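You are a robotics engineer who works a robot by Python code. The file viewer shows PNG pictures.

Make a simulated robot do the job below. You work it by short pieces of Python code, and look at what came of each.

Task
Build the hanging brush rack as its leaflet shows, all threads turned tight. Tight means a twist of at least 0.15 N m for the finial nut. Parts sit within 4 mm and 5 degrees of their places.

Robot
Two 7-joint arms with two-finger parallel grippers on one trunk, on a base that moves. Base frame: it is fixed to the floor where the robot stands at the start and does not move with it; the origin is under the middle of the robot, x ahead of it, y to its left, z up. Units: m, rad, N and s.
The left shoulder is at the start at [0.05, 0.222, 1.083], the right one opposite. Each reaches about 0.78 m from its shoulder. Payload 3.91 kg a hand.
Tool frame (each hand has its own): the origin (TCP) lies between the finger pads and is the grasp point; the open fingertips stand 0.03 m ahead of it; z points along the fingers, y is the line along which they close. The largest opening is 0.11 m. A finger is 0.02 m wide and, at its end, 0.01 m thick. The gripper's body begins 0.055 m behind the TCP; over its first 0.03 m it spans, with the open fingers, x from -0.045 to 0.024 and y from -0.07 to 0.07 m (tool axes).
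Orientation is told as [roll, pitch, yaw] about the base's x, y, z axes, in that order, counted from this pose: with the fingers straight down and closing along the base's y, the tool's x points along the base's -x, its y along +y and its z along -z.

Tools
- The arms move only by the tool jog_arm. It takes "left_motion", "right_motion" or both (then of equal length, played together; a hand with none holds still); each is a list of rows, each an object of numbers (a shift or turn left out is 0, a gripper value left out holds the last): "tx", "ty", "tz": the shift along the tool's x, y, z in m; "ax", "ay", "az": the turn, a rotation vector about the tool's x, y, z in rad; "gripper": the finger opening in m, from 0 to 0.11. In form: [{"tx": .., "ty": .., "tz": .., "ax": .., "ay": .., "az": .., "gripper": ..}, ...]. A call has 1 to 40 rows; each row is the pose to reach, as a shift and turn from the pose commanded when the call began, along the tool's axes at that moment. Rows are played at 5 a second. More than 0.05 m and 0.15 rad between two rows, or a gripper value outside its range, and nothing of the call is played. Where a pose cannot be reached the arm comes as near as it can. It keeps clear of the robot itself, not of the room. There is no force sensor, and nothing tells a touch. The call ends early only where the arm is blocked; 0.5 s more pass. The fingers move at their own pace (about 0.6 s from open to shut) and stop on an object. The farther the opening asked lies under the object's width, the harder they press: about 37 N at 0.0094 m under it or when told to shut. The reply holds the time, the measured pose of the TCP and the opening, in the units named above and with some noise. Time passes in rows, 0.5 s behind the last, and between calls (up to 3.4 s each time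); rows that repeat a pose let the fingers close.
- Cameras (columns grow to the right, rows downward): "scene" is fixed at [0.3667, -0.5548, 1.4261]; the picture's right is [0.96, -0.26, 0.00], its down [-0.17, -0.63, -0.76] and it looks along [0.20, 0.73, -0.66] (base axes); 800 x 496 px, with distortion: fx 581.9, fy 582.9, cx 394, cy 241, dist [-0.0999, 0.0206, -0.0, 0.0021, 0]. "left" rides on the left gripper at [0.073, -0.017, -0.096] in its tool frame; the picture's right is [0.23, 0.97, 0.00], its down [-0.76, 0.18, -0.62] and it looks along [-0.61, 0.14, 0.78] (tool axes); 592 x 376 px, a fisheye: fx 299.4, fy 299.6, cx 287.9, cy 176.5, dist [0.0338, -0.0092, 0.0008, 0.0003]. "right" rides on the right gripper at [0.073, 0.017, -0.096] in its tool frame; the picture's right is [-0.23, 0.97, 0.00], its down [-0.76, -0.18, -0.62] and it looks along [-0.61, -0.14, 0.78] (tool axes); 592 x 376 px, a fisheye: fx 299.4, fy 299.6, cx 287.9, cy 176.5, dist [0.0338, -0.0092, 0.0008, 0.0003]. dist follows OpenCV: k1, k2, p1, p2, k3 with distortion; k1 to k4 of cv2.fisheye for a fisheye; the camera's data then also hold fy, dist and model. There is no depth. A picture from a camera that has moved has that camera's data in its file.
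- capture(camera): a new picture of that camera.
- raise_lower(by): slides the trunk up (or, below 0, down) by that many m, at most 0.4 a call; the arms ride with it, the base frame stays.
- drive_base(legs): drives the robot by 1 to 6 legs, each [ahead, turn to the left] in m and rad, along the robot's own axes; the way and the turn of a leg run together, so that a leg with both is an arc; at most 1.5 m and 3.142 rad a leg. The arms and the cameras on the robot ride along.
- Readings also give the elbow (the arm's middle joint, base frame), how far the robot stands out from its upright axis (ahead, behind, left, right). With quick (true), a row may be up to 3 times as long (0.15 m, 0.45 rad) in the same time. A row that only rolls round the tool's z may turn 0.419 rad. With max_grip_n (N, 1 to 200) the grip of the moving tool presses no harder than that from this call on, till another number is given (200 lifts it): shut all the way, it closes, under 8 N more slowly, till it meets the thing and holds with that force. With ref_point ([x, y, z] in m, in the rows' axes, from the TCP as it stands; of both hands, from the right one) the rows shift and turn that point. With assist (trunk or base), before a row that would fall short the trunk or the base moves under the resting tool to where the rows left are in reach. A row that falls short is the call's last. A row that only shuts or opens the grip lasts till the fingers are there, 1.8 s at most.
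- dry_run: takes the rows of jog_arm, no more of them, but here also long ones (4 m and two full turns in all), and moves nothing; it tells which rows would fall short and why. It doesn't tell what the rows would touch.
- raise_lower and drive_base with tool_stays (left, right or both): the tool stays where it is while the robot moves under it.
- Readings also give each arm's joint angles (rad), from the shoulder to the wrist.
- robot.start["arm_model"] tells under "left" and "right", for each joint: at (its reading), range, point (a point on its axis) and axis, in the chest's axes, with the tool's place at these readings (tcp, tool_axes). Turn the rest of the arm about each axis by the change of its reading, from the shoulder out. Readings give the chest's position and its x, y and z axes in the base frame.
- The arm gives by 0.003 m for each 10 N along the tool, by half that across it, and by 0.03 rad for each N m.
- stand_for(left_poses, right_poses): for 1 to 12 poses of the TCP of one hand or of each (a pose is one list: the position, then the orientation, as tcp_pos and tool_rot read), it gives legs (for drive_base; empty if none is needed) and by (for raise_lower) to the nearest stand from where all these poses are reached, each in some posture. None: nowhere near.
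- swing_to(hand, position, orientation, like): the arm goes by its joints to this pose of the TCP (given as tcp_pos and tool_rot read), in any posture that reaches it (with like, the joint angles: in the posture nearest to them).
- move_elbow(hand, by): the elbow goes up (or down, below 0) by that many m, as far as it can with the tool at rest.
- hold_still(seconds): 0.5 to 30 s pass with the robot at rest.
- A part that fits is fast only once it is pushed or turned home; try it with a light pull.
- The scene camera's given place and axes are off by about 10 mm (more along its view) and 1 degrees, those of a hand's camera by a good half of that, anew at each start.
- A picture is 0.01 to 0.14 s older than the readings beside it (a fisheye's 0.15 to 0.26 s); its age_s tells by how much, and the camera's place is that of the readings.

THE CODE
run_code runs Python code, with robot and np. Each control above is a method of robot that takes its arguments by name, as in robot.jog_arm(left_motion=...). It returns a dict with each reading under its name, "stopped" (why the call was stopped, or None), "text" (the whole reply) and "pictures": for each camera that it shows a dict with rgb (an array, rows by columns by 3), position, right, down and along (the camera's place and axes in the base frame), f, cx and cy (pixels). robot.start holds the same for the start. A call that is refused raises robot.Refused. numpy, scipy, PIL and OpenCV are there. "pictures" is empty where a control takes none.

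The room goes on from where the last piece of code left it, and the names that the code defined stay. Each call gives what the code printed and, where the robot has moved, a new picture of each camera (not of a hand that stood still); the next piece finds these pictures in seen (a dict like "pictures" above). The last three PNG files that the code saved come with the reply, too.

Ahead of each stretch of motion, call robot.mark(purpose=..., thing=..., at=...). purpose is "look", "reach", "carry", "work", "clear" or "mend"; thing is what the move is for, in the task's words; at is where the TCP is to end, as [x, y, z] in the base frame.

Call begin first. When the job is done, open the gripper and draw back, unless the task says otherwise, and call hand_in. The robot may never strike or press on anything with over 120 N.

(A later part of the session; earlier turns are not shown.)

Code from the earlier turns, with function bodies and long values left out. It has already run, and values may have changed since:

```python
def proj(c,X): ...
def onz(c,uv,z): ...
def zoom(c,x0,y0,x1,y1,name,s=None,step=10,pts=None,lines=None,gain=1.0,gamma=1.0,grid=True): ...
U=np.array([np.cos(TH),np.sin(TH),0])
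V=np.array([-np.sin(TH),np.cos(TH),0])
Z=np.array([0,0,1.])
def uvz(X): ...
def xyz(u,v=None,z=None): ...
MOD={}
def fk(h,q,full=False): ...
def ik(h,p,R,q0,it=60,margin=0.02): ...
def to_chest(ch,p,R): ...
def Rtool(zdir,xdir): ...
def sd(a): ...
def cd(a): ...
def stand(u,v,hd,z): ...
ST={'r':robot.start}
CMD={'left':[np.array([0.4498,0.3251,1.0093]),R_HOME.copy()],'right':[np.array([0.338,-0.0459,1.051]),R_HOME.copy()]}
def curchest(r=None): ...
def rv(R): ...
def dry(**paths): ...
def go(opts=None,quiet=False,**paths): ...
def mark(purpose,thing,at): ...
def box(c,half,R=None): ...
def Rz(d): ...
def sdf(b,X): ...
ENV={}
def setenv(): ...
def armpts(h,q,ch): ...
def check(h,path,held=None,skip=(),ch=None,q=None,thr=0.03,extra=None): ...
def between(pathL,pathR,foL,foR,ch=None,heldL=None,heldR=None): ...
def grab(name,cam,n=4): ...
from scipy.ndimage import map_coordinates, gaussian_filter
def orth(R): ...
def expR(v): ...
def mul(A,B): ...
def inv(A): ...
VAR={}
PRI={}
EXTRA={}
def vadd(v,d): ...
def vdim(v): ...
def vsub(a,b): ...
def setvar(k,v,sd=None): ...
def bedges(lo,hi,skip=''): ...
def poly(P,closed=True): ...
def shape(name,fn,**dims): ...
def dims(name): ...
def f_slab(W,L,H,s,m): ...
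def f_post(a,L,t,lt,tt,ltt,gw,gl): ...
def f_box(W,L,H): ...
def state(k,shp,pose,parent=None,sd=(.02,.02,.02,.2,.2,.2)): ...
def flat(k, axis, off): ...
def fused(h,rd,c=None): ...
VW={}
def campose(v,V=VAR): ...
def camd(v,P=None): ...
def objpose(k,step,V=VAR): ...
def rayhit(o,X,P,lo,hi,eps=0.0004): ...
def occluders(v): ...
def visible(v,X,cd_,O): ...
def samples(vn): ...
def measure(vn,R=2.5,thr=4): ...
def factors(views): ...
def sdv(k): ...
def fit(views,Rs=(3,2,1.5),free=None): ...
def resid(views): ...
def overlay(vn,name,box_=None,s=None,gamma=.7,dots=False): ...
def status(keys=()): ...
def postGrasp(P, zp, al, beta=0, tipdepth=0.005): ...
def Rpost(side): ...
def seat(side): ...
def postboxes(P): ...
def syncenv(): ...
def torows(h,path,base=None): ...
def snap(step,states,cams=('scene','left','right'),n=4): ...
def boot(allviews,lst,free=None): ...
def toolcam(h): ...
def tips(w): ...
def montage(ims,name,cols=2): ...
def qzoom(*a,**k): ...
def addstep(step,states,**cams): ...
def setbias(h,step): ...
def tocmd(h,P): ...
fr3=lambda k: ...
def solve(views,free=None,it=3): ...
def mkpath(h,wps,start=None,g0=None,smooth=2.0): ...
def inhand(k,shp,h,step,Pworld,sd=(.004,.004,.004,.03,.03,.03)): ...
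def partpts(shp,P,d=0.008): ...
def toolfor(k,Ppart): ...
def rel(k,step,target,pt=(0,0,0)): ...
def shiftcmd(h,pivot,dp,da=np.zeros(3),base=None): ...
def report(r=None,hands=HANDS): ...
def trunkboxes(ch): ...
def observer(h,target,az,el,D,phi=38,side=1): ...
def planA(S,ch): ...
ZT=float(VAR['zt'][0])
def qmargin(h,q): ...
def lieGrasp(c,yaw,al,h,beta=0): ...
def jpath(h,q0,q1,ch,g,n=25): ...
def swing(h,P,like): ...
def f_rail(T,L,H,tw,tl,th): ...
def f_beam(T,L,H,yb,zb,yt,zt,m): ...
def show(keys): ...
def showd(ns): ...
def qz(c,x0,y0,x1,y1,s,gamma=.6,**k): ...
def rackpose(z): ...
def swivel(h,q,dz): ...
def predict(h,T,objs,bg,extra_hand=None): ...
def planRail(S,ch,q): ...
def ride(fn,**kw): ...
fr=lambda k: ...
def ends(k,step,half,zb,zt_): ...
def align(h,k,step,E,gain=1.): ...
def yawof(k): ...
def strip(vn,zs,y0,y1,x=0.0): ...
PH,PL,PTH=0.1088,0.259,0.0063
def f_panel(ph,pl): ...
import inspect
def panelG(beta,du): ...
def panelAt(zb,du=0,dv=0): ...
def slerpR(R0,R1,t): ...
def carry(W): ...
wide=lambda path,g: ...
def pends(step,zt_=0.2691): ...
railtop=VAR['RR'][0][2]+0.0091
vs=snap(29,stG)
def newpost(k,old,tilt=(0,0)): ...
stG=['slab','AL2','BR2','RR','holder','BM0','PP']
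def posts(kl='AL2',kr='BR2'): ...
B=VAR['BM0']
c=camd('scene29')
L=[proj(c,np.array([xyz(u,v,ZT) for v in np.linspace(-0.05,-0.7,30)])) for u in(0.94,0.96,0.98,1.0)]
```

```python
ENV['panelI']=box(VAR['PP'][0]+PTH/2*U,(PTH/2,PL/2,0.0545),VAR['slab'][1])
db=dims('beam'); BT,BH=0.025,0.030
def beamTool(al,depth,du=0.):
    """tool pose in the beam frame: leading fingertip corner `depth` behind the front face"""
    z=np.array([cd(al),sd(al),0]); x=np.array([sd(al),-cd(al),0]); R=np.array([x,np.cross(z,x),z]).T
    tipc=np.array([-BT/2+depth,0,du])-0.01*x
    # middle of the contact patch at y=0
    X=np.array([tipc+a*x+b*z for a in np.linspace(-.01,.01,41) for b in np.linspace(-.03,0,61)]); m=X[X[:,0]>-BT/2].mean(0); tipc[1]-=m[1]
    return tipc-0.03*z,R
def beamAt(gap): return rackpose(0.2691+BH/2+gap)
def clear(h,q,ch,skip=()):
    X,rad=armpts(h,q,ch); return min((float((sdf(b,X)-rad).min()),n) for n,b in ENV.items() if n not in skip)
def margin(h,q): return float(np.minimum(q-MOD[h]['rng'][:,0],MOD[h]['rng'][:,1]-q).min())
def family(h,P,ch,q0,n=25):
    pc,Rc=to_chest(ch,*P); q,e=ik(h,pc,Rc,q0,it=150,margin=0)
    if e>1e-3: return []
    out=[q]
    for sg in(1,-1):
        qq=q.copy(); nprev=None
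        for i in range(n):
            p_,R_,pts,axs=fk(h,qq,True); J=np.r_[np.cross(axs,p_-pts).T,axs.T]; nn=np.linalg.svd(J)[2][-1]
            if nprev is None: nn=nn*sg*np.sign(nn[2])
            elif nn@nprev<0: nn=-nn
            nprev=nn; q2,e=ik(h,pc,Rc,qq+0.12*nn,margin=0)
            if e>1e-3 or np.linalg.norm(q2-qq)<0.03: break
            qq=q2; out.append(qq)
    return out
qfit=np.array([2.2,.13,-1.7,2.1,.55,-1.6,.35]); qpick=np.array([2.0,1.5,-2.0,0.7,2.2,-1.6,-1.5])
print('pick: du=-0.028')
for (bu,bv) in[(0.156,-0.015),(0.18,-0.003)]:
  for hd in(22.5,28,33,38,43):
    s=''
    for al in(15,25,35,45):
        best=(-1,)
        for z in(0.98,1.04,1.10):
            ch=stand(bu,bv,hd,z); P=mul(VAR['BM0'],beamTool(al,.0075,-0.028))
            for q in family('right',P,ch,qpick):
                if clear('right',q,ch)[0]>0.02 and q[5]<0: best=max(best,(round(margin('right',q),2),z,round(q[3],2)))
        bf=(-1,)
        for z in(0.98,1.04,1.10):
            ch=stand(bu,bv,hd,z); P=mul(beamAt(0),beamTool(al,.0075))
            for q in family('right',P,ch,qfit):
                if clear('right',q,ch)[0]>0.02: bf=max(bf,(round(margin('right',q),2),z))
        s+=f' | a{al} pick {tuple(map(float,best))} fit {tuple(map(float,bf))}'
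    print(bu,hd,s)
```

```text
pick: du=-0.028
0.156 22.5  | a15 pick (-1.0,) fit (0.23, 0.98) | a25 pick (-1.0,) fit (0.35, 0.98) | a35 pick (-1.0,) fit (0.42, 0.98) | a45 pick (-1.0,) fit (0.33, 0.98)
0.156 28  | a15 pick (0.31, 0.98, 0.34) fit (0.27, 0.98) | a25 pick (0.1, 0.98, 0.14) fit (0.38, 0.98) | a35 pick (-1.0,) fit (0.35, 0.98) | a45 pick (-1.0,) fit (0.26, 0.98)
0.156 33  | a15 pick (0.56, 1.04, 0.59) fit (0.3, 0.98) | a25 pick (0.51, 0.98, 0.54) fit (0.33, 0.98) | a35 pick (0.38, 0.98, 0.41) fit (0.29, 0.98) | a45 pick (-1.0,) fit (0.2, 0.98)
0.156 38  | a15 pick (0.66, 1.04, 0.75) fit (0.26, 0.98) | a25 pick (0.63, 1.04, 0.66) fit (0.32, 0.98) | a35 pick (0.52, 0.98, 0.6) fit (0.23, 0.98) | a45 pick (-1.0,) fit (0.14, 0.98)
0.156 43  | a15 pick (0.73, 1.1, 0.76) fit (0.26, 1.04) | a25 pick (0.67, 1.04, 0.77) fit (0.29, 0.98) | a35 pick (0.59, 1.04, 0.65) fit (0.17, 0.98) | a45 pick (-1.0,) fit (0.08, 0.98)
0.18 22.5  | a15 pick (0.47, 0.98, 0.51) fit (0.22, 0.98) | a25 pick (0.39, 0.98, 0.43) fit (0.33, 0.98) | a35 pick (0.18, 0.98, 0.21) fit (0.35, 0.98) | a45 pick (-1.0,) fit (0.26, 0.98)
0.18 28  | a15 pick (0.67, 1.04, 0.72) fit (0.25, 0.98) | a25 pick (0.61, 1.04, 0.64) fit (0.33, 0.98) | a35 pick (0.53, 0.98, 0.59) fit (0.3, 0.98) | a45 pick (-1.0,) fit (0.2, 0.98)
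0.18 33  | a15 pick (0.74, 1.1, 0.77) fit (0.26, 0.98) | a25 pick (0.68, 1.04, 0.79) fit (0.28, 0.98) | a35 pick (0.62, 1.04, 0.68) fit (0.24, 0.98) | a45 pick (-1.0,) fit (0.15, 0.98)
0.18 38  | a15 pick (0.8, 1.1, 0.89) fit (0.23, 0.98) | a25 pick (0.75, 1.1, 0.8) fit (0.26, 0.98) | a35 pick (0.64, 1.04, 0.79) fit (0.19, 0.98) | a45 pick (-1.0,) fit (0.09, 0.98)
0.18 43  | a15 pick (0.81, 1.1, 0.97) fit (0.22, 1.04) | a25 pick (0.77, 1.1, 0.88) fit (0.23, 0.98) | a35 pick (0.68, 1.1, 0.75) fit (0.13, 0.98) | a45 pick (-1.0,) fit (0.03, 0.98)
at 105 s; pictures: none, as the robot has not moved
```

```python
for (bu,bv,hd) in[(0.156,-0.015,34),(0.156,-0.015,40)]:
  for al in(15,22):
    for z in(1.04,):
        ch=stand(bu,bv,hd,z); P=mul(beamAt(0),beamTool(al,.0075)); print('hd',hd,'al',al,'z',z,'shoulder',uvz(armpts('right',qfit,ch)[0][0]).round(3))
        F=sorted(family('right',P,ch,qfit),key=lambda q:q[2])
        for q in F[::3]:
            X=armpts('right',q,ch)[0]; print('   ',q.round(2),'m %.2f'%margin('right',q),'elbow',uvz(X[9]).round(3),'wrist',uvz(X[-1]).round(3),'clear %.3f %s'%clear('right',q,ch))
# nuts: tool down on the studs
qn=np.array([1.0,.5,-1,1.2,0,1.2,0])
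def downR(psi): return Rtool((0,0,-1),(cd(psi),sd(psi),0))
for (bu,bv,hd) in[(0.156,-0.015,34),(0.156,-0.015,40),(0.156,-0.015,46),(0.175,-0.003,34),(0.175,-0.003,40)]:
    for z in(1.15,1.23):
        s=''
        for nm,pt in(('L',xyz(.544,.358,1.125)),('R',xyz(.544,.088,1.125)),('n',xyz(.553,-.335,.805))):
            ch=stand(bu,bv,hd,z); best=(-1,)
            for q0 in[np.array([1.9,.5,-1.5,1.2,1.5,-1.5,0]),np.array([1.9,.5,-1.5,1.2,-1.5,1.5,0]),np.array([1.0,1.0,-1.5,1.2,2,-1.5,0])]:
                for q in family('right',(pt,downR(-90)),ch,q0):
                    qq=q.copy(); qq[6]=0
                    if clear('right',q,ch)[0]>0.03: best=max(best,(round(margin('right',qq),2),tuple(q.round(2).tolist())))
            s+=f'\n      {nm} {best}'
        print(bu,hd,z,s)
```

```text
hd 34 al 15 z 1.04 shoulder [ 0.322 -0.171  1.04 ]
    [ 2.89 -0.4  -2.23  2.03  1.38 -1.38  0.95] m 0.00 elbow [ 0.313 -0.019  1.296] wrist [0.324 0.169 1.078] clear 0.172 postR
    [ 2.7  -0.27 -2.15  2.03  1.25 -1.6   0.9 ] m 0.13 elbow [ 0.376 -0.019  1.291] wrist [0.324 0.169 1.078] clear 0.153 postRtop
    [ 2.51 -0.16 -2.05  2.03  1.1  -1.81  0.81] m 0.20 elbow [ 0.433 -0.017  1.269] wrist [0.324 0.169 1.078] clear 0.122 postRtop
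    [ 2.32 -0.08 -1.94  2.03  0.94 -1.99  0.69] m 0.02 elbow [ 0.482 -0.013  1.236] wrist [0.324 0.169 1.078] clear 0.087 postRtop
hd 34 al 22 z 1.04 shoulder [ 0.322 -0.171  1.04 ]
    [ 2.97 -0.39 -2.26  2.13  1.27 -1.26  1.04] m 0.00 elbow [ 0.3   -0.033  1.303] wrist [0.331 0.145 1.078] clear 0.161 postR
    [ 2.79 -0.26 -2.2   2.13  1.17 -1.46  0.97] m 0.14 elbow [ 0.359 -0.034  1.302] wrist [0.331 0.145 1.078] clear 0.155 postRtop
    [ 2.6  -0.14 -2.1   2.13  1.05 -1.66  0.87] m 0.26 elbow [ 0.421 -0.034  1.285] wrist [0.331 0.145 1.078] clear 0.130 postRtop
    [ 2.41 -0.04 -1.99  2.13  0.91 -1.85  0.74] m 0.16 elbow [ 0.474 -0.032  1.255] wrist [0.331 0.145 1.078] clear 0.099 postRtop
    [ 2.22  0.03 -1.87  2.13  0.75 -2.    0.59] m 0.00 elbow [ 0.516 -0.028  1.215] wrist [0.331 0.145 1.078] clear 0.065 postRtop
hd 40 al 15 z 1.04 shoulder [ 0.337 -0.153  1.04 ]
    [ 2.95 -0.4  -2.3   2.11  1.45 -1.34  0.99] m 0.00 elbow [ 0.302 -0.013  1.301] wrist [0.324 0.169 1.078] clear 0.173 panelI
    [ 2.79 -0.27 -2.24  2.11  1.34 -1.55  0.95] m 0.13 elbow [ 0.36  -0.01   1.301] wrist [0.324 0.169 1.078] clear 0.160 postRtop
    [ 2.6  -0.14 -2.14  2.11  1.21 -1.77  0.89] m 0.24 elbow [ 0.421 -0.006  1.286] wrist [0.324 0.169 1.078] clear 0.132 postRtop
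    [ 2.42 -0.04 -2.03  2.11  1.06 -1.97  0.79] m 0.04 elbow [ 0.474 -0.     1.256] wrist [0.324 0.169 1.078] clear 0.097 postRtop
hd 40 al 22 z 1.04 shoulder [ 0.337 -0.153  1.04 ]
    [ 2.96 -0.33 -2.3   2.2   1.29 -1.31  1.06] m 0.01 elbow [ 0.314 -0.027  1.309] wrist [0.331 0.145 1.078] clear 0.161 postR
    [ 2.77 -0.19 -2.23  2.2   1.19 -1.54  0.98] m 0.19 elbow [ 0.381 -0.025  1.306] wrist [0.331 0.145 1.078] clear 0.148 postRtop
    [ 2.59 -0.06 -2.12  2.2   1.07 -1.75  0.88] m 0.26 elbow [ 0.442 -0.021  1.286] wrist [0.331 0.145 1.078] clear 0.121 postRtop
    [ 2.4   0.05 -2.01  2.2   0.94 -1.93  0.76] m 0.07 elbow [ 0.494 -0.016  1.253] wrist [0.331 0.145 1.078] clear 0.088 postRtop
0.156 34 1.15 
      L (-1,)
      R (0.53, (2.41, 0.6, -2.04, 1.87, 2.23, -1.46, 0.09))
      n (0.4, (1.57, 2.16, -2.17, 2.11, 1.23, -1.07, -0.93))
0.156 34 1.23 
      L (0.04, (1.8, -0.36, -1.79, 0.44, 1.93, -1.64, -0.19))
      R (0.52, (2.23, 0.64, -2.05, 1.99, 2.03, -1.33, 0.2))
      n (0.59, (0.88, 1.76, -1.97, 1.92, 1.18, -0.52, -0.62))
0.156 40 1.15 
      L (0.2, (1.92, -0.21, -1.65, 0.53, 1.88, -1.79, -0.12))
      R (0.5, (2.45, 0.74, -2.06, 1.97, 2.2, -1.5, 0.17))
      n (0.4, (1.09, 2.17, -2.0, 2.12, 1.34, -0.73, -0.89))
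0.156 40 1.23 
      L (0.3, (1.77, -0.11, -1.63, 0.77, 1.76, -1.66, 0.0))
      R (0.42, (2.32, 0.76, -2.15, 2.09, 2.03, -1.32, 0.24))
      n (0.59, (0.68, 1.82, -1.95, 1.93, 1.13, -0.34, -0.51))
0.156 46 1.15 
      L (0.38, (2.1, -0.02, -2.06, 0.82, 2.28, -1.61, -0.05))
      R (0.45, (2.52, 0.89, -2.09, 2.05, 2.18, -1.56, 0.24))
      n (0.41, (0.58, 2.15, -1.89, 2.1, 1.47, -0.3, -0.85))
0.156 46 1.23 
      L (0.47, (1.91, 0.07, -1.91, 0.98, 2.03, -1.51, 0.08))
      R (0.33, (2.39, 0.91, -2.19, 2.18, 2.0, -1.37, 0.3))
      n (0.6, (0.49, 1.85, -1.97, 1.91, 0.83, -0.15, -0.12))
0.175 34 1.15 
      L (0.05, (1.94, -0.35, -1.65, 0.45, 1.91, -1.79, -0.15))
      R (0.53, (2.44, 0.63, -2.02, 1.96, 2.24, -1.45, 0.15))
      n (0.37, (1.47, 2.2, -2.14, 2.14, 1.24, -1.0, -0.96))
0.175 34 1.23 
      L (0.16, (1.8, -0.24, -1.69, 0.72, 1.85, -1.63, -0.02))
      R (0.43, (2.31, 0.63, -2.11, 2.08, 2.07, -1.27, 0.23))
      n (0.57, (0.83, 1.79, -1.99, 1.95, 1.12, -0.46, -0.58))
0.175 40 1.15 
      L (0.28, (2.01, -0.12, -1.8, 0.76, 2.07, -1.7, -0.0))
      R (0.47, (2.48, 0.77, -2.04, 2.05, 2.22, -1.5, 0.22))
      n (0.38, (0.92, 2.18, -1.98, 2.14, 1.35, -0.59, -0.88))
0.175 40 1.23 
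      L (0.36, (1.81, -0.05, -1.68, 0.94, 1.83, -1.61, 0.11))
      R (0.34, (2.41, 0.75, -2.21, 2.17, 2.07, -1.27, 0.28))
      n (0.57, (0.64, 1.84, -1.99, 1.95, 1.01, -0.28, -0.4))
at 105 s; pictures: none, as the robot has not moved
```

```python
ALB=18; DEP=0.0075; DTH=np.radians(18.5)
ch0=curchest(); bx=np.array([*ST['r']['robot x, y, heading'][:2],0])
def turned(P,a): dR=expR(Z*a); return bx+dR@(P[0]-bx),dR@P[1]
ch1=turned(ch0,DTH)
GB=mul(VAR['BM0'],beamTool(ALB,DEP,-0.026)); print('grasp tcp',uvz(GB[0]))
PB=(xyz(0.82,-0.25,0.92),expR(-V*np.radians(10))@GB[1]); PB0=turned(PB,-DTH); print(uvz(PB0[0]))
p,R=CMD['right']
pr=mkpath('right',[dict(p=p+0.15*Z-0.03*V+0.005*U,R=slerpR(R,PB0[1],.06),v=0.04),dict(p=xyz(0.57,0.04,1.2),R=slerpR(R,PB0[1],.22),v=.045),dict(p=xyz(0.65,-0.2,1.16),R=slerpR(R,PB0[1],.55),v=.045),dict(p=PB0[0],R=PB0[1],g=0.094,v=.045)],smooth=3)
fo=check('right',pr,thr=0.05)
for i in range(0,len(pr),3): print(i,uvz(pr[i][0]).round(3),fo[i][0].round(2))
q1=fo[-1][0]
for a in(0.1,0.2,DTH): check('right',[(*turned(PB0,a),.094)],ch=turned(ch0,a),q=q1,thr=0.1)
ql=np.array(ST['r']['left_joint angles'])
for a in(0.1,0.2,DTH): ql=check('left',[(*CMD['left'],.11)],ch=turned(ch0,a),q=ql,thr=0.1)[-1][0]
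pg=mkpath('right',[dict(p=GB[0]-0.05*GB[1][:,2],R=GB[1],v=0.03),dict(p=GB[0],v=0.015)],start=PB,g0=0.094)
fg=check('right',pg,ch=ch1,q=q1,thr=0.06)
# carry
Bin=inv(beamTool(ALB,DEP)); heldB=partpts('beam',Bin)
HB=mul(beamAt(0.048),beamTool(ALB,DEP)); p,R=GB
def bcarry(p,R,HB):
    return mkpath('right',[dict(p=p+0.012*Z,v=0.012),dict(p=p+0.08*Z-0.005*U,v=0.035),dict(p=xyz(0.865,-0.185,1.06),R=slerpR(R,HB[1],.22),v=.043),dict(p=xyz(0.77,-0.12,1.16),R=slerpR(R,HB[1],.5),v=.043,w=.11),dict(p=xyz(0.64,0.07,1.2),R=slerpR(R,HB[1],.8),v=.043,w=.11),dict(p=HB[0]+0.035*Z-0.02*V+0.015*U,R=HB[1],w=.11),dict(p=HB[0]+0.01*Z,v=0.025),dict(p=HB[0],v=0.012)],start=(p,R),g0=0.03,smooth=2.5)
pc=bcarry(p,R,HB); fc=check('right',pc,held=heldB,ch=ch1,q=fg[-1][0],skip=('beam',),thr=0.05)
for i in range(0,len(pc),3): print(i,uvz(pc[i][0]).round(3),fc[i][0].round(2))
pd=mkpath('right',[dict(p=HB[0]-0.048*Z,v=.01)],start=HB,g0=.03); fd=check('right',pd,ch=ch1,q=fc[-1][0],skip=('beam',),thr=0.05)
```

```text
grasp tcp [ 0.8872 -0.1632  0.8092]
[ 0.7098 -0.4476  0.92  ]
right 24 rows; near: {'finger-rail': (20.9, 0), 'finger-panelI': (24.1, 3), 'finger-postRtop': (19.2, 6)}
   ik err max 0.0000 q end [ 1.91  1.7  -1.65  1.35  1.71 -1.56 -1.27] elbow [ 0.384 -0.482  1.031]
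0 [0.486 0.187 1.026] [ 2.04 -0.01 -1.88  2.27  0.4  -1.9   0.57]
3 [0.489 0.169 1.114] [ 2.21  0.16 -1.64  2.28  0.66 -1.78  0.42]
6 [0.528 0.102 1.184] [ 2.31  0.5  -1.46  2.28  0.96 -1.61  0.19]
9 [ 0.587 -0.012  1.191] [ 2.29  0.96 -1.37  2.28  1.25 -1.5  -0.1 ]
12 [ 0.629 -0.136  1.171] [ 2.27  1.33 -1.33  2.18  1.53 -1.51 -0.45]
15 [ 0.661 -0.245  1.116] [ 2.2   1.58 -1.37  2.01  1.65 -1.58 -0.73]
18 [ 0.684 -0.339  1.025] [ 2.07  1.75 -1.48  1.82  1.67 -1.58 -0.97]
21 [ 0.705 -0.427  0.94 ] [ 1.95  1.73 -1.62  1.47  1.69 -1.56 -1.21]
right 1 rows; near: {}
   ik err max 0.0000 q end [ 1.9   1.7  -1.64  1.35  1.71 -1.56 -1.27] elbow [ 0.43  -0.457  1.031]
right 1 rows; near: {}
   ik err max 0.0000 q end [ 1.9   1.7  -1.64  1.35  1.71 -1.56 -1.27] elbow [ 0.473 -0.427  1.031]
right 1 rows; near: {'finger-wall': (76.4, 0), 'body-wall': (76.7, 0), 'body-leaflet': (89.1, 0)}
   ik err max 0.0000 q end [ 1.9   1.7  -1.64  1.35  1.71 -1.56 -1.27] elbow [ 0.522 -0.386  1.031]
left 1 rows; near: {'finger-postLtop': (84.0, 0)}
   ik err max 0.0000 q end [ 1.55  1.03 -0.66  1.84  1.94 -1.45 -0.04] elbow [0.123 0.503 1.052]
left 1 rows; near: {'finger-postLtop': (84.0, 0)}
   ik err max 0.0000 q end [ 1.58  0.89 -0.71  1.77  1.91 -1.44 -0.08] elbow [0.116 0.494 1.056]
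left 1 rows; near: {'finger-postLtop': (84.0, 0)}
   ik err max 0.0000 q end [ 1.6   0.72 -0.76  1.67  1.89 -1.43 -0.15] elbow [0.105 0.48  1.061]
right 10 rows; near: {'finger-wall': (10.8, 6), 'body-wall': (3.5, 6), 'wrist-wall': (24.0, 6), 'arm-wall': (25.1, 6), 'finger-beam': (5.0, 9), 'finger-table': (17.4, 9), 'arm-leaflet': (56.3, 9)}
   ik err max 0.0000 q end [ 1.54  1.22 -1.75  0.78  2.03 -1.36 -1.42] elbow [ 0.61  -0.277  1.032]
right 26 rows; near: {'finger-table': (19.8, 0), 'finger-wall': (43.4, 0), 'body-wall': (4.3, 0), 'wrist-wall': (24.8, 0), 'arm-wall': (26.0, 0), 'held-table': (2.3, 0), 'held-wall': (44.9, 0), 'body-leaflet': (19.6, 5), 'held-leaflet': (36.7, 9), 'finger-leaflet': (41.8, 9), 'body-postRtop': (23.2, 19), 'held-postRtop': (9.8, 25), 'held-postLtop': (10.2, 25), 'finger-panelI': (37.4, 25), 'held-panelI': (47.4, 25), 'held-postR': (47.7, 25), 'held-postL': (48.2, 25)}
   ik err max 0.0000 q end [ 2.46  0.1  -1.92  2.13  1.02 -1.97  0.61] elbow [ 0.494 -0.03   1.266]
0 [ 0.887 -0.163  0.812] [ 1.54  1.22 -1.74  0.79  2.02 -1.36 -1.41]
3 [ 0.883 -0.164  0.881] [ 1.71  1.28 -1.69  0.87  1.89 -1.51 -1.32]
6 [ 0.871 -0.178  1.002] [ 2.    1.39 -1.59  1.11  1.66 -1.65 -1.19]
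9 [ 0.827 -0.159  1.1  ] [ 2.19  1.48 -1.47  1.48  1.5  -1.69 -1.  ]
12 [ 0.756 -0.098  1.163] [ 2.27  1.46 -1.39  1.89  1.37 -1.69 -0.71]
15 [0.685 0.004 1.186] [ 2.27  1.22 -1.4   2.17  1.17 -1.74 -0.32]
18 [0.612 0.1   1.19 ] [ 2.29  0.81 -1.5   2.25  0.96 -1.91  0.02]
21 [0.536 0.183 1.163] [ 2.41  0.34 -1.77  2.19  0.93 -2.01  0.39]
24 [0.507 0.217 1.128] [ 2.44  0.11 -1.89  2.12  1.   -1.99  0.59]
right 7 rows; near: {'finger-panelI': (1.9, 6)}
   ik err max 0.0000 q end [ 2.49 -0.03 -2.07  2.17  1.08 -1.89  0.83] elbow [ 0.464 -0.006  1.27 ]
at 105 s; pictures: none, as the robot has not moved
```

```python
for ALB in(25,28):
    DEP=0.0073; GB=mul(VAR['BM0'],beamTool(ALB,DEP,-0.026))
    PB=(xyz(0.82,-0.25,0.92),expR(-V*np.radians(10))@GB[1]); PB0=turned(PB,-DTH)
    p,R=CMD['right']
    pr=mkpath('right',[dict(p=p+0.165*Z-0.02*V+0.0*U,R=slerpR(R,PB0[1],.06),v=0.04),dict(p=xyz(0.56,0.05,1.21),R=slerpR(R,PB0[1],.22),v=.045),dict(p=xyz(0.65,-0.2,1.16),R=slerpR(R,PB0[1],.55),v=.045),dict(p=PB0[0],R=PB0[1],g=0.094,v=.045)],smooth=3)
    fo=check('right',pr,thr=0.05); q1=fo[-1][0]
    pg=mkpath('right',[dict(p=GB[0]-0.05*GB[1][:,2],R=GB[1],v=0.03),dict(p=GB[0],v=0.015)],start=PB,g0=0.094)
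    fg=check('right',pg,ch=ch1,q=q1,thr=0.06)
    Bin=inv(beamTool(ALB,DEP)); heldB=partpts('beam',Bin); HB=mul(beamAt(0.048),beamTool(ALB,DEP)); p,R=GB
    def bcarry(p,R,HB):
        return mkpath('right',[dict(p=p+0.012*Z,v=0.012),dict(p=p+0.08*Z-0.003*U-0.01*V,v=0.035),dict(p=xyz(0.87,-0.2,1.06),R=slerpR(R,HB[1],.18),v=.043),dict(p=xyz(0.77,-0.12,1.165),R=slerpR(R,HB[1],.42),v=.043,w=.11),dict(p=xyz(0.63,0.09,1.2),R=slerpR(R,HB[1],.7),v=.043,w=.11),dict(p=HB[0]+0.04*Z-0.015*V+0.015*U,R=slerpR(R,HB[1],.97),w=.11),dict(p=HB[0]+0.01*Z,R=HB[1],v=0.025),dict(p=HB[0],v=0.012)],start=(p,R),g0=0.03,smooth=2.5)
    pc=bcarry(p,R,HB); fc=check('right',pc,held=heldB,ch=ch1,q=fg[-1][0],skip=('beam',),thr=0.05)
    print([round(float(f[0][5]),2) for f in fc])
    pd=mkpath('right',[dict(p=HB[0]-0.048*Z,v=.01)],start=HB,g0=.03); fd=check('right',pd,ch=ch1,q=fc[-1][0],skip=('beam',),thr=0.05)
    pw=mkpath('right',[dict(p=pd[-1][0]-0.04*HB[1][:,2],v=.01)],start=pd[-1][:2],g0=.05); check('right',pw,ch=ch1,q=fd[-1][0],skip=('beam',),thr=0.05)
```

```text
right 25 rows; near: {'finger-rail': (21.0, 0), 'finger-panelI': (24.7, 0), 'finger-postRtop': (30.5, 7)}
   ik err max 0.0000 q end [ 1.88  1.72 -1.63  1.3   1.84 -1.52 -1.35] elbow [ 0.379 -0.483  1.031]
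right 10 rows; near: {'body-wall': (2.2, 6), 'finger-wall': (9.7, 6), 'finger-beam': (5.0, 9), 'wrist-wall': (20.8, 6), 'arm-wall': (22.5, 6), 'finger-table': (17.6, 9)}
   ik err max 0.0000 q end [ 1.5   1.23 -1.73  0.72  2.17 -1.36 -1.52] elbow [ 0.608 -0.28   1.027]
right 26 rows; near: {'finger-table': (20.0, 0), 'finger-wall': (42.7, 0), 'body-wall': (3.3, 0), 'wrist-wall': (21.9, 0), 'arm-wall': (23.6, 0), 'held-table': (2.3, 0), 'held-wall': (44.9, 0), 'body-leaflet': (39.4, 5), 'held-leaflet': (36.3, 9), 'finger-leaflet': (45.9, 9), 'body-postRtop': (33.6, 19), 'held-postRtop': (9.8, 25), 'held-postLtop': (10.2, 25), 'finger-panelI': (37.4, 25), 'held-panelI': (47.4, 25), 'held-postR': (47.7, 25), 'held-postL': (48.2, 25)}
   ik err max 0.0000 q end [ 2.36  0.21 -1.83  2.22  0.85 -1.98  0.51] elbow [ 0.529 -0.042  1.245]
[-1.36, -1.39, -1.44, -1.5, -1.56, -1.61, -1.66, -1.71, -1.72, -1.72, -1.71, -1.71, -1.69, -1.67, -1.66, -1.66, -1.69, -1.72, -1.76, -1.81, -1.88, -1.94, -1.98, -2.0, -1.99, -1.98]
right 7 rows; near: {'finger-panelI': (2.1, 6)}
   ik err max 0.0000 q end [ 2.41  0.09 -2.01  2.26  0.91 -1.91  0.76] elbow [ 0.501 -0.02   1.255]
right 7 rows; near: {'finger-panelI': (3.9, 0)}
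   ik err max 0.0000 q end [ 2.55 -0.03 -1.98  2.31  1.11 -1.9   0.89] elbow [ 0.454 -0.016  1.281]
right 25 rows; near: {'finger-rail': (21.0, 0), 'finger-panelI': (24.7, 0), 'finger-postRtop': (30.7, 7)}
   ik err max 0.0000 q end [ 1.87  1.72 -1.64  1.27  1.89 -1.51 -1.38] elbow [ 0.378 -0.484  1.03 ]
right 10 rows; near: {'body-wall': (1.5, 5), 'finger-wall': (9.2, 5), 'finger-beam': (5.0, 9), 'wrist-wall': (19.4, 6), 'arm-wall': (21.4, 6), 'finger-table': (17.6, 9), 'cam-beam': (59.3, 9)}
   ik err max 0.0000 q end [ 1.48  1.23 -1.73  0.69  2.24 -1.36 -1.56] elbow [ 0.608 -0.28   1.025]
right 26 rows; near: {'finger-table': (20.0, 0), 'finger-wall': (42.4, 0), 'body-wall': (2.9, 0), 'wrist-wall': (20.7, 0), 'arm-wall': (22.6, 0), 'held-table': (2.3, 0), 'held-wall': (44.9, 0), 'body-leaflet': (43.0, 5), 'held-leaflet': (36.2, 9), 'finger-leaflet': (46.2, 9), 'body-postRtop': (32.3, 19), 'held-postRtop': (9.8, 25), 'held-postLtop': (10.2, 25), 'finger-panelI': (37.4, 25), 'held-panelI': (47.4, 25), 'held-postR': (47.7, 25), 'held-postL': (48.2, 25)}
   ik err max 0.0000 q end [ 2.33  0.25 -1.81  2.25  0.79 -1.96  0.47] elbow [ 0.541 -0.049  1.237]
[-1.37, -1.39, -1.44, -1.5, -1.55, -1.6, -1.65, -1.69, -1.7, -1.69, -1.68, -1.67, -1.65, -1.62, -1.61, -1.61, -1.63, -1.66, -1.71, -1.77, -1.84, -1.9, -1.95, -1.97, -1.97, -1.96]
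right 7 rows; near: {'finger-panelI': (2.1, 6)}
   ik err max 0.0000 q end [ 2.37  0.14 -1.99  2.3   0.83 -1.92  0.71] elbow [ 0.517 -0.027  1.247]
right 6 rows; near: {'finger-panelI': (4.4, 0)}
   ik err max 0.0000 q end [ 2.5   0.03 -1.95  2.36  1.03 -1.93  0.86] elbow [ 0.474 -0.021  1.273]
at 105 s; pictures: none, as the robot has not moved
```

```python
ALB=22; DEP=0.0073; GB=mul(VAR['BM0'],beamTool(ALB,DEP,-0.026))
PB=(xyz(0.82,-0.25,0.92),expR(-V*np.radians(10))@GB[1]); PB0=turned(PB,-DTH)
p,R=CMD['right']
pr=mkpath('right',[dict(p=p+0.165*Z-0.02*V,R=slerpR(R,PB0[1],.06),v=0.04),dict(p=xyz(0.56,0.05,1.21),R=slerpR(R,PB0[1],.22),v=.045),dict(p=xyz(0.65,-0.2,1.16),R=slerpR(R,PB0[1],.55),v=.045),dict(p=PB0[0],R=PB0[1],g=0.094,v=.045)],smooth=3)
fo=check('right',pr,thr=0.05)
d=dry(right=pr)
if 'every row' in d['text']:
    mark('reach','top beam',GB[0])
    r=go(right=pr)
    vs=snap(30,stG)
    VW['scene30']['masks']=VW['scene21']['masks']+[[(300,220),(560,330),(640,250),(800,250),(800,496),(300,496)]]
    VW['left30']['masks']=[]
    VAR['t_left_30']=VAR['t_left_26']
    overlay('scene30','o1.png',(230,0,430,250),5)
```

```text
right 25 rows; near: {'finger-rail': (21.0, 0), 'finger-panelI': (24.7, 0), 'finger-postRtop': (30.3, 7)}
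   ik err max 0.0000 q end [ 1.88  1.71 -1.63  1.32  1.78 -1.53 -1.31] elbow [ 0.381 -0.483  1.031]
dry 25 rows: right hand would fall short: row 6, 7, 8 (row 6: the arm would meet the robot's body; short by 0.005 m and 0.0 rad; another posture of the arm reaches the last pose; with assist the robot looks for a place from which the rows are in reach)
at 105 s; pictures: scene
```

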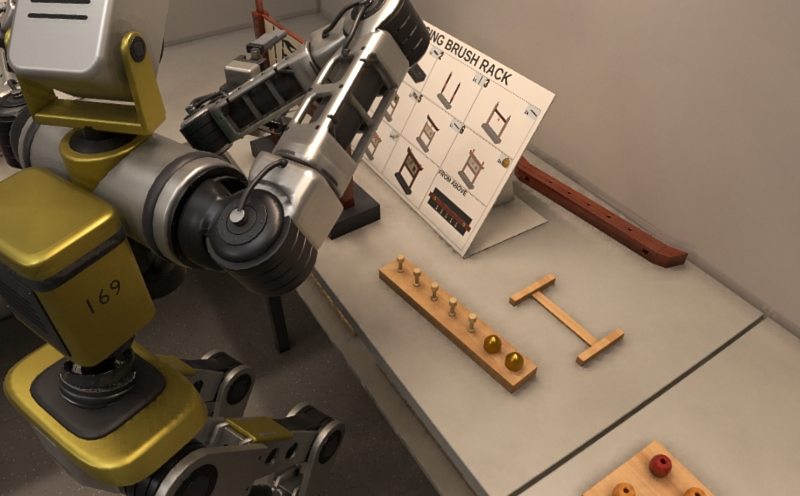

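```python
p,R=CMD['right']
def outpath():
    return mkpath('right',[dict(p=p+0.135*Z-0.005*V+0.005*U,R=slerpR(R,PB0[1],.04),v=0.04),dict(p=xyz(0.56,0.13,1.2),R=slerpR(R,PB0[1],.13),v=.04),dict(p=xyz(0.63,0.0,1.195),R=slerpR(R,PB0[1],.3),v=.045),dict(p=xyz(0.67,-0.22,1.14),R=slerpR(R,PB0[1],.6),v=.045),dict(p=PB0[0],R=PB0[1],g=0.094,v=.045)],smooth=2.5)
pr=outpath(); fo=check('right',pr,thr=0.05); d=dry(right=pr)
Bin=inv(beamTool(ALB,DEP)); heldB=partpts('beam',Bin); HB=mul(beamAt(0.048),beamTool(ALB,DEP))
def back(path,a): return [(*turned((p_,R_),-a),g) for p_,R_,g in path]
for a in(DTH,np.radians(12)):
    pc=bcarry(*GB,HB); pd=mkpath('right',[dict(p=HB[0]-0.048*Z,v=.02)],start=HB,g0=.03); pw=mkpath('right',[dict(p=pd[-1][0]-0.04*HB[1][:,2],v=.02)],start=pd[-1][:2],g0=.03)
    seq=back((pc+pd+pw)[::-1],a); seq=[(p_,R_,0.11) for p_,R_,g in seq]
    lead=mkpath('right',[dict(p=seq[0][0],R=seq[0][1],v=.1,w=.3)],smooth=1)
    print(np.degrees(a),len(lead),len(pw),len(pd),len(pc)); d=dry(right=lead+seq)
```

```text
right 24 rows; near: {'finger-rail': (21.5, 0), 'finger-panelI': (21.4, 3), 'finger-postRtop': (30.1, 7), 'body-postRtop': (43.1, 6)}
   ik err max 0.0000 q end [ 1.93  1.71 -1.67  1.32  1.78 -1.54 -1.31] elbow [ 0.381 -0.482  1.029]
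dry 24 rows: every row is in reach
18.5 3 5 5 26
dry 39 rows: every row is in reach
12.000000000000002 3 5 5 26
dry 39 rows: every row is in reach
at 105 s; pictures: scene
```

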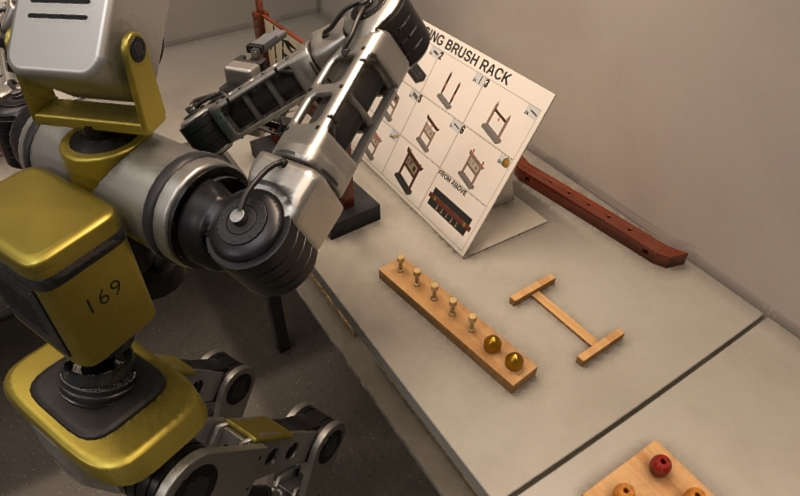

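```python
mark('reach','top beam',GB[0])
r=go(right=pr)
if not r['stopped']:
    vs=snap(30,stG)
    r=ride(robot.drive_base,legs=[[0.0,float(DTH)]],tool_stays='left'); print(r['text'][:200])
    vs=snap(31,stG)
    overlay('scene30','o1.png',(230,0,430,250),5); overlay('right31','o2.png',None,3); overlay('left31','o3.png',(60,0,460,220),4)
```

```text
t 110.2 stopped None base [0.152, 0.0453, 0.75] chest [0.1503, 0.0423, 1.0341]
right uvz [ 0.7115 -0.4486  0.9207] meas-cmd mm [ 1.7 -0.9  0.7] mrad [ 4.1 -3.6  2.9] | fk-cmd [0.8 0.2 0.8] [ 2.5 -3.   3.5] w 0.094
   q [1.782, 1.703, -1.534, 1.307, 1.801, -1.536, -1.321] elbow [ 0.38  -0.48   1.032]
   chest lean (x up, y up) mrad 0.0 0.0
t 113.9 stopped None base [0.1491, 0.0423, 1.068] chest [0.1502, 0.0423, 1.0341]
left uvz [0.4341 0.3551 1.1676] meas-cmd mm [ 1.8 -5.8 -0.5] mrad [ 3.2  2.1 -1.8] | fk-cmd [ 0.5 -5.1 -0.8] [ 2.   2.7 -3.6] w 0.1102
   q [1.606, 0.693, -0.742, 1.663, 1.873, -1.449, -0.127] elbow [0.113 0.477 1.056]
right uvz [ 0.8201 -0.2529  0.9214] meas-cmd mm [ 1.9 -1.3  1.4] mrad [ 5.2 -3.1  3.2] | fk-cmd [ 1.1 -0.4  1.8] [ 4.8 -6.2  0.2] w 0.094
   q [1.763, 1.705, -1.515, 1.307, 1.803, -1.532, -1.321] elbow [ 0.52  -0.387  1.03 ]
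   chest lean (x up, y up) mrad -0.1 0.0
clock: 113.9
left_tcp_pos: [0.2827, 0.4844, 1.1676]
left_tool_rot: [0.003, -0.974, -0.171]
left_width: 0.1102
left_joint angles: [1.606, 0.693, -0.742, 1.663, 1.873, -1.449, -0.127]
left_elbow: [-0.06
at 114 s; pictures: scene, right, o1.png, o2.png, o3.png
```

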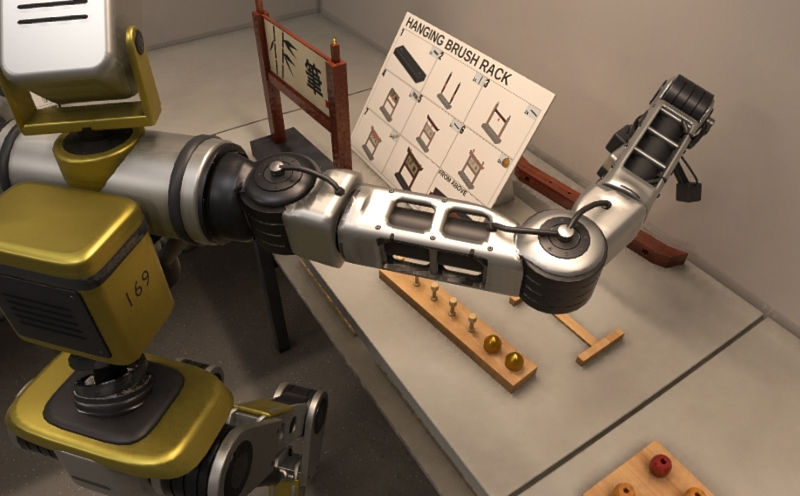

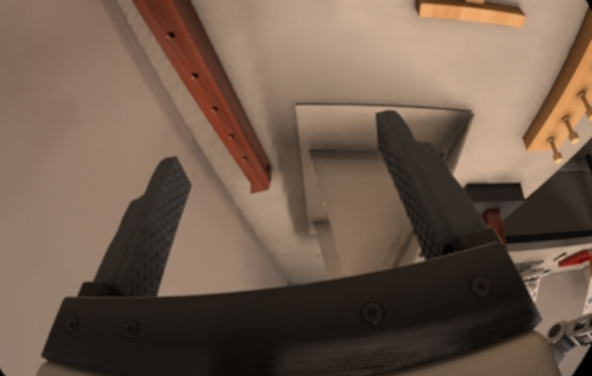

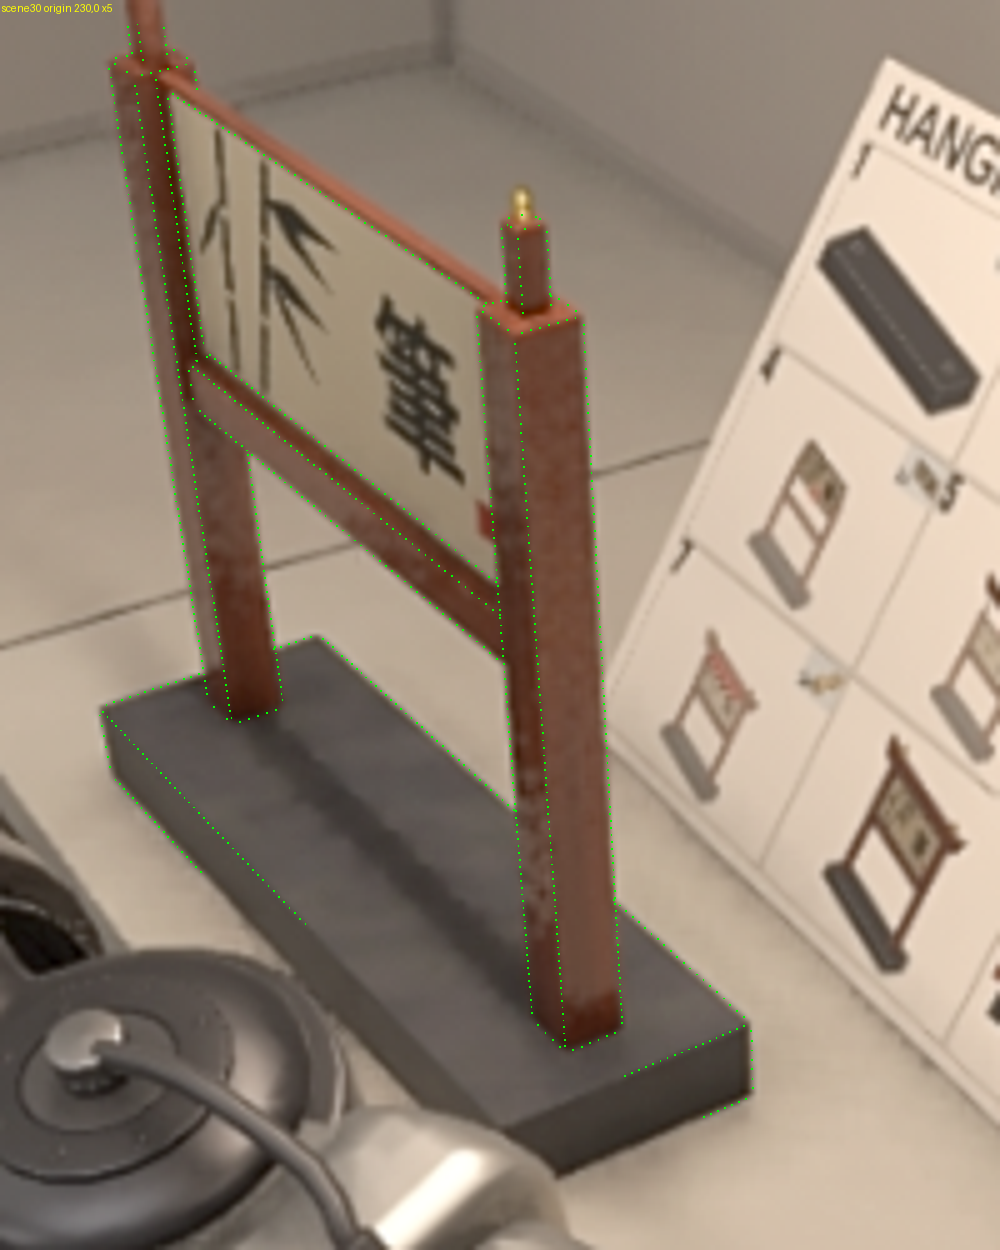

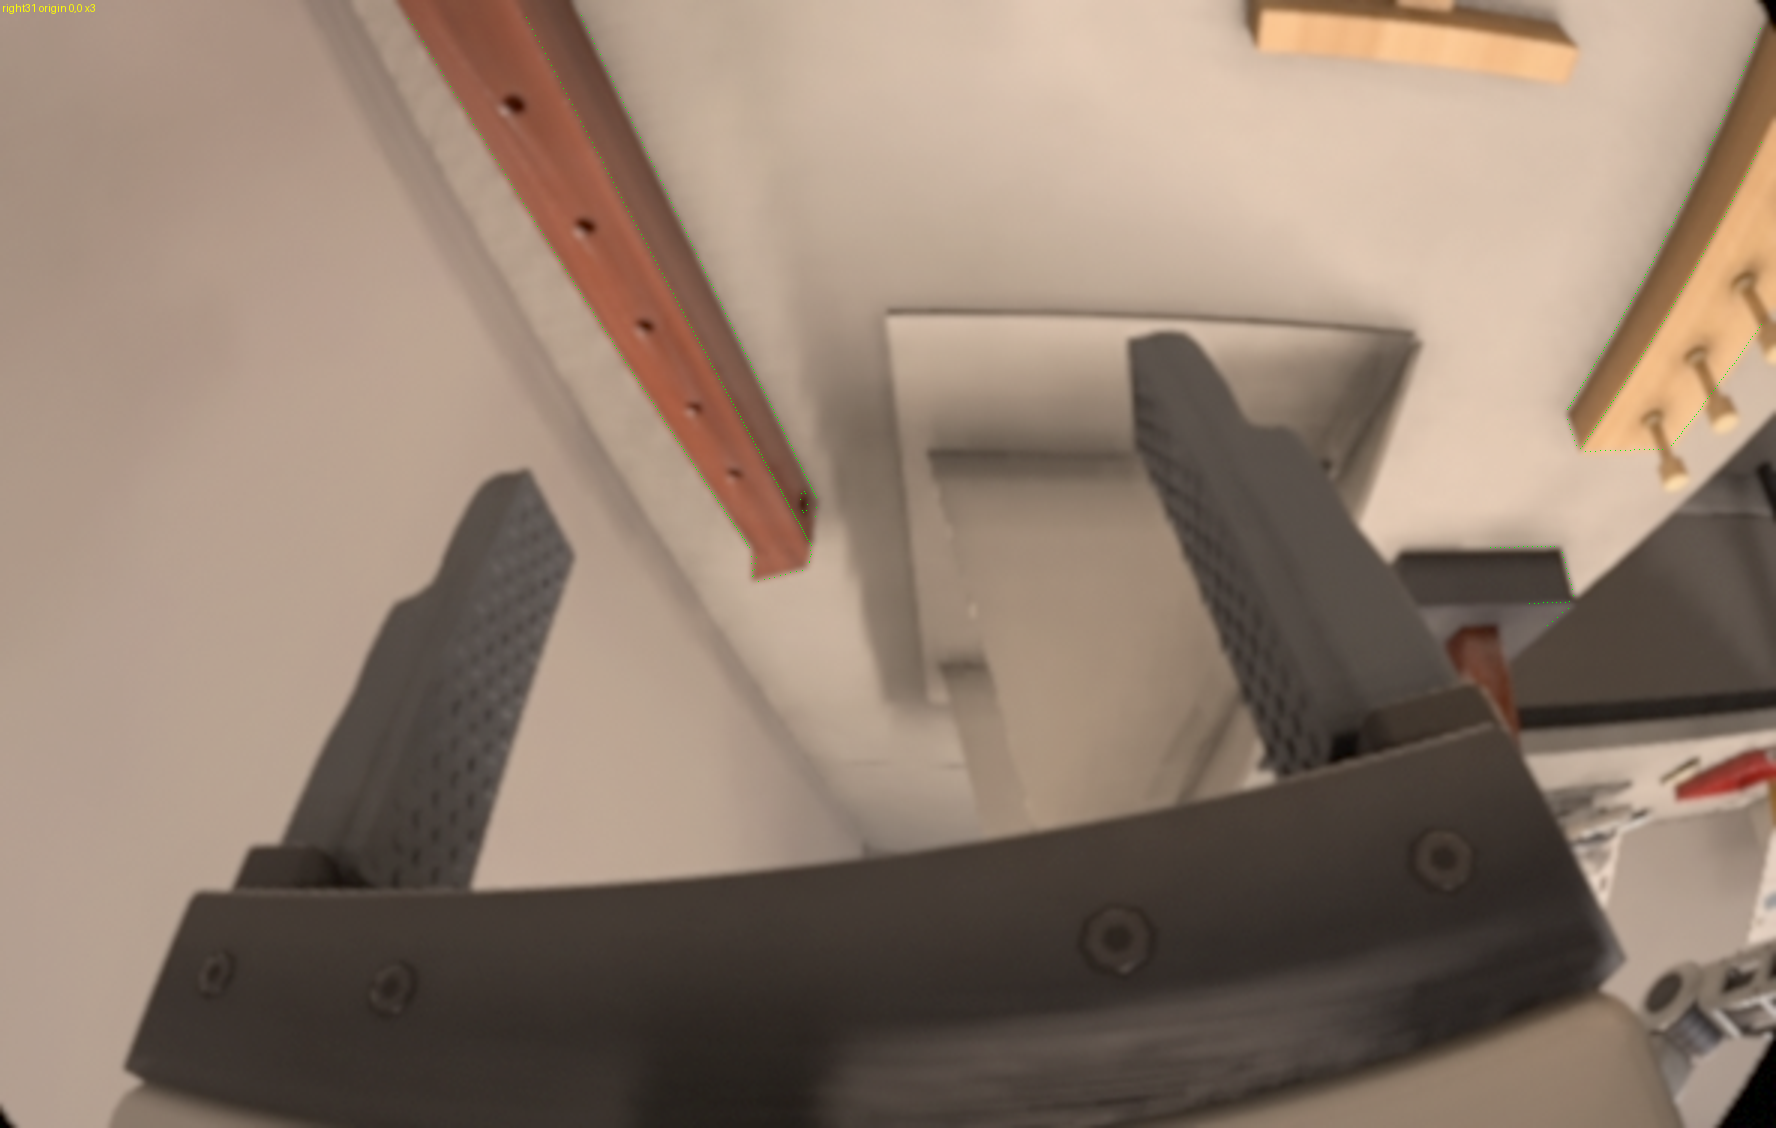

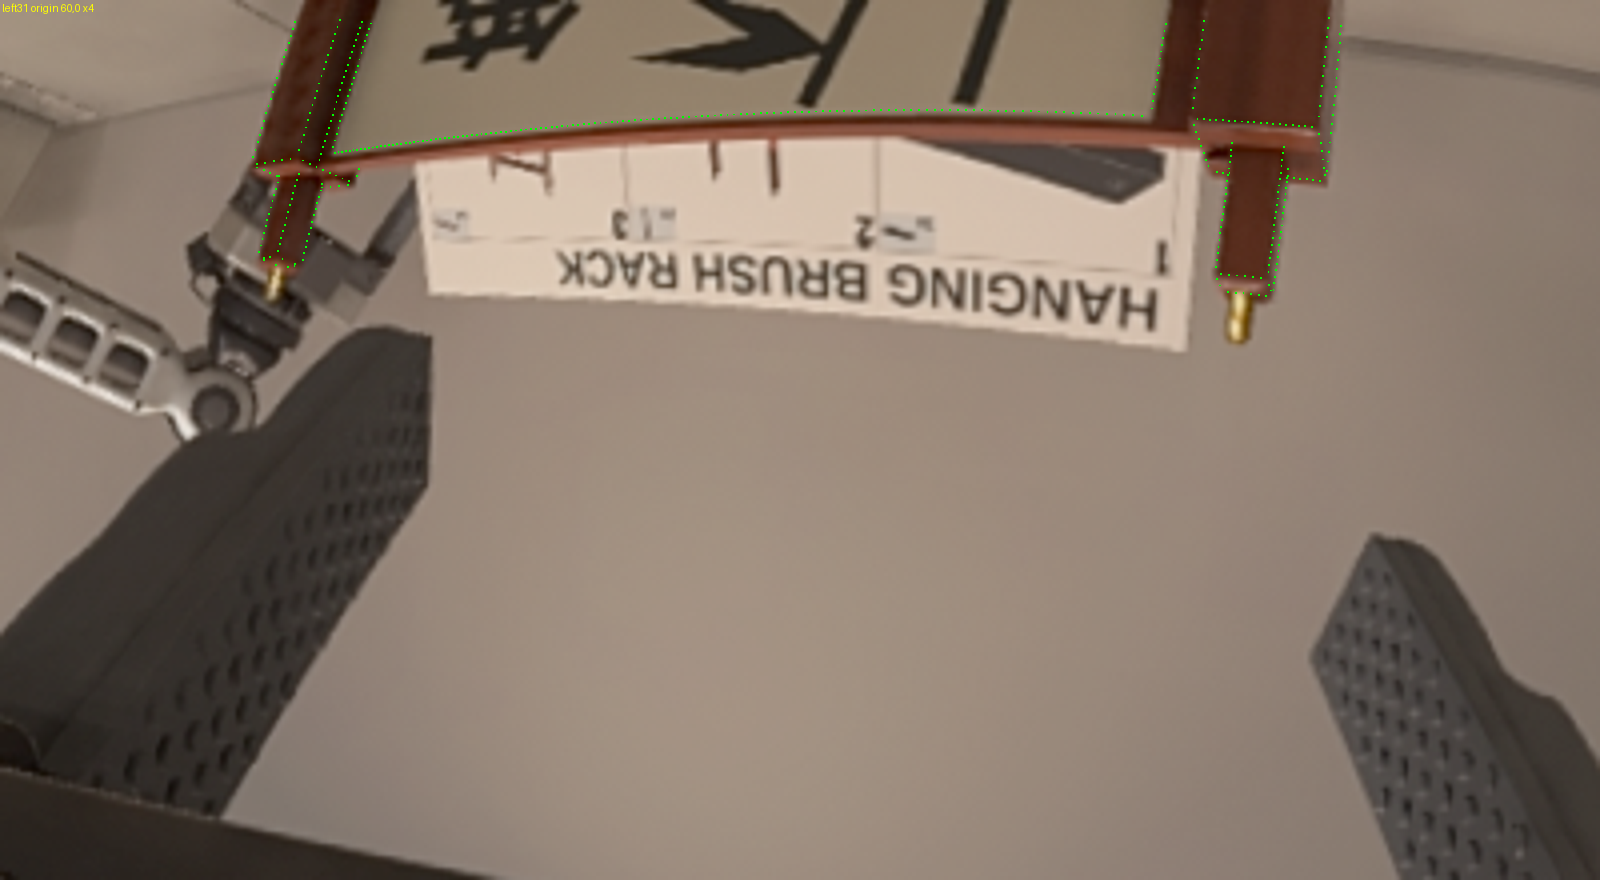

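```python
VW['scene30']['masks']=VW['scene21']['masks']+[[(300,220),(560,330),(640,250),(800,250),(800,496),(300,496)]]
VW['scene31']['masks']=[[(0,0),(170,0),(170,120),(300,150),(350,175),(520,205),(600,170),(610,60),(730,60),(730,220),(640,240),(600,320),(380,285),(330,290),(330,496),(0,496)]]
VW['left31']['masks']=[[(100,42),(170,42),(170,110),(100,110)]]
VW['right30']['only']=['holder','BM0','slab']; VW['right31']['only']=['holder','BM0','slab']
v2=['scene30','left30','right30','scene31','left31','right31']
fit(v2+['left29','right29'],(3,2,1.5),free=lambda k:k in('t_right_29','t_right_30','t_right_31','t_left_30','t_left_31','t_left_29','PP','AL2','BR2'))
posts(); rel('PP',31,panelAt(railtop)); setbias('right',31); resid(v2)
c=camd('right31'); B=VAR['BM0']
def blobs(c,pts,r=4,dark=True):
    g=gaussian_filter(c['rgb'].astype(float).mean(2),.5); out=[]
    for u,v in pts:
        for _ in range(3):
            x0,y0=int(round(u)),int(round(v)); a=g[y0-r:y0+r+1,x0-r:x0+r+1]; bg=np.median(np.r_[a[0],a[-1],a[:,0],a[:,-1]]); w=np.clip((bg-a)*(1 if dark else -1),0,None); w=np.clip(w-0.3*w.max(),0,None)
            yy,xx=np.mgrid[-r:r+1,-r:r+1]; u,v=x0+(w*xx).sum()/w.sum(),y0+(w*yy).sum()/w.sum()
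        out.append((u,v))
    return np.array(out)
hp=blobs(c,(np.array([(513,104),(585,226),(646,326),(695,408),(735,473)])+.5)/3-.5,5)
X=onz(c,hp,ZT+0.025); print(((X-B[0])@B[1]*1e3).round(1))
e=onz(c,(np.array([(330,0),(450,205),(600,445),(760,700)])+.5)/3-.5,ZT); print([uvz(a).round(3) for a in e])
zoom(c,100,0,300,220,'z1.png',s=6,step=20,lines=[proj(c,np.array([xyz(u,v,ZT) for v in np.linspace(-0.3,0.3,30)])) for u in(0.96,0.98)])
```

```text
BR2 foot off [0.1 0.1 0.3] tenon top off [ 0.2 -0.9  0.3] tilt [  3.4   0.1 -15.3] [0.16 0.26 0.14 1.32 0.73 6.23]
AL2 foot off [-0.   0.2  0.2] tenon top off [0.1 4.5 0.1] tilt [-14.5   0.2  -4.1] [0.12 0.26 0.13 1.29 0.7  3.87]
top spacing 274.9155799479346
PP (0, 0, 0) offset mm [-0.06 -0.9   0.68] sd [0.15 0.29 0.14] turn mrad [ 1.5 -2.1  0.7]
right true-cmd mm [ 1.5 -0.   1.4] tool-axes mrad [ 6.9 -4.6 -2.6]
('scene30', 'slab') 171 med 0.09; ('scene30', 'AL2') 244 med 0.13; ('scene30', 'BR2') 320 med 0.15; ('scene30', 'RR') 108 med 0.19; ('scene30', 'BM0') 271 med 0.09; ('scene30', 'PP') 114 med 0.09; ('left30', 'AL2') 109 med 0.26; ('left30', 'BR2') 88 med 0.13; ('left30', 'PP') 170 med 0.08; ('right30', 'holder') 281 med 0.28; ('right30', 'BM0') 327 med 0.09; ('scene31', 'slab') 41 med 0.08; ('scene31', 'AL2') 241 med 0.13; ('scene31', 'BR2') 210 med 0.14; ('scene31', 'RR') 108 med 0.21; ('scene31', 'holder') 266 med 0.07; ('scene31', 'BM0') 166 med 0.12; ('scene31', 'PP') 114 med 0.10; ('left31', 'AL2') 108 med 0.31; ('left31', 'BR2') 48 med 0.09; ('left31', 'PP') 170 med 0.11; ('right31', 'slab') 39 med 0.31; ('right31', 'holder') 268 med 0.15; ('right31', 'BM0') 435 med 0.10; 
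[[-12.5 -89.6  -0.5]
 [-12.5 -44.8  -0.7]
 [-12.5   0.   -0.8]
 [-12.5  45.2  -1.3]
 [-12.5  89.8  -1. ]]
[array([ 0.973, -0.28 ,  0.76 ]), array([ 0.975, -0.198,  0.76 ]), array([ 0.98 , -0.054,  0.76 ]), array([1.003, 0.307, 0.76 ])]
z1.png origin 100 0 scale 6 : u=x0+X/s-.5
at 114 s; pictures: z1.png
```

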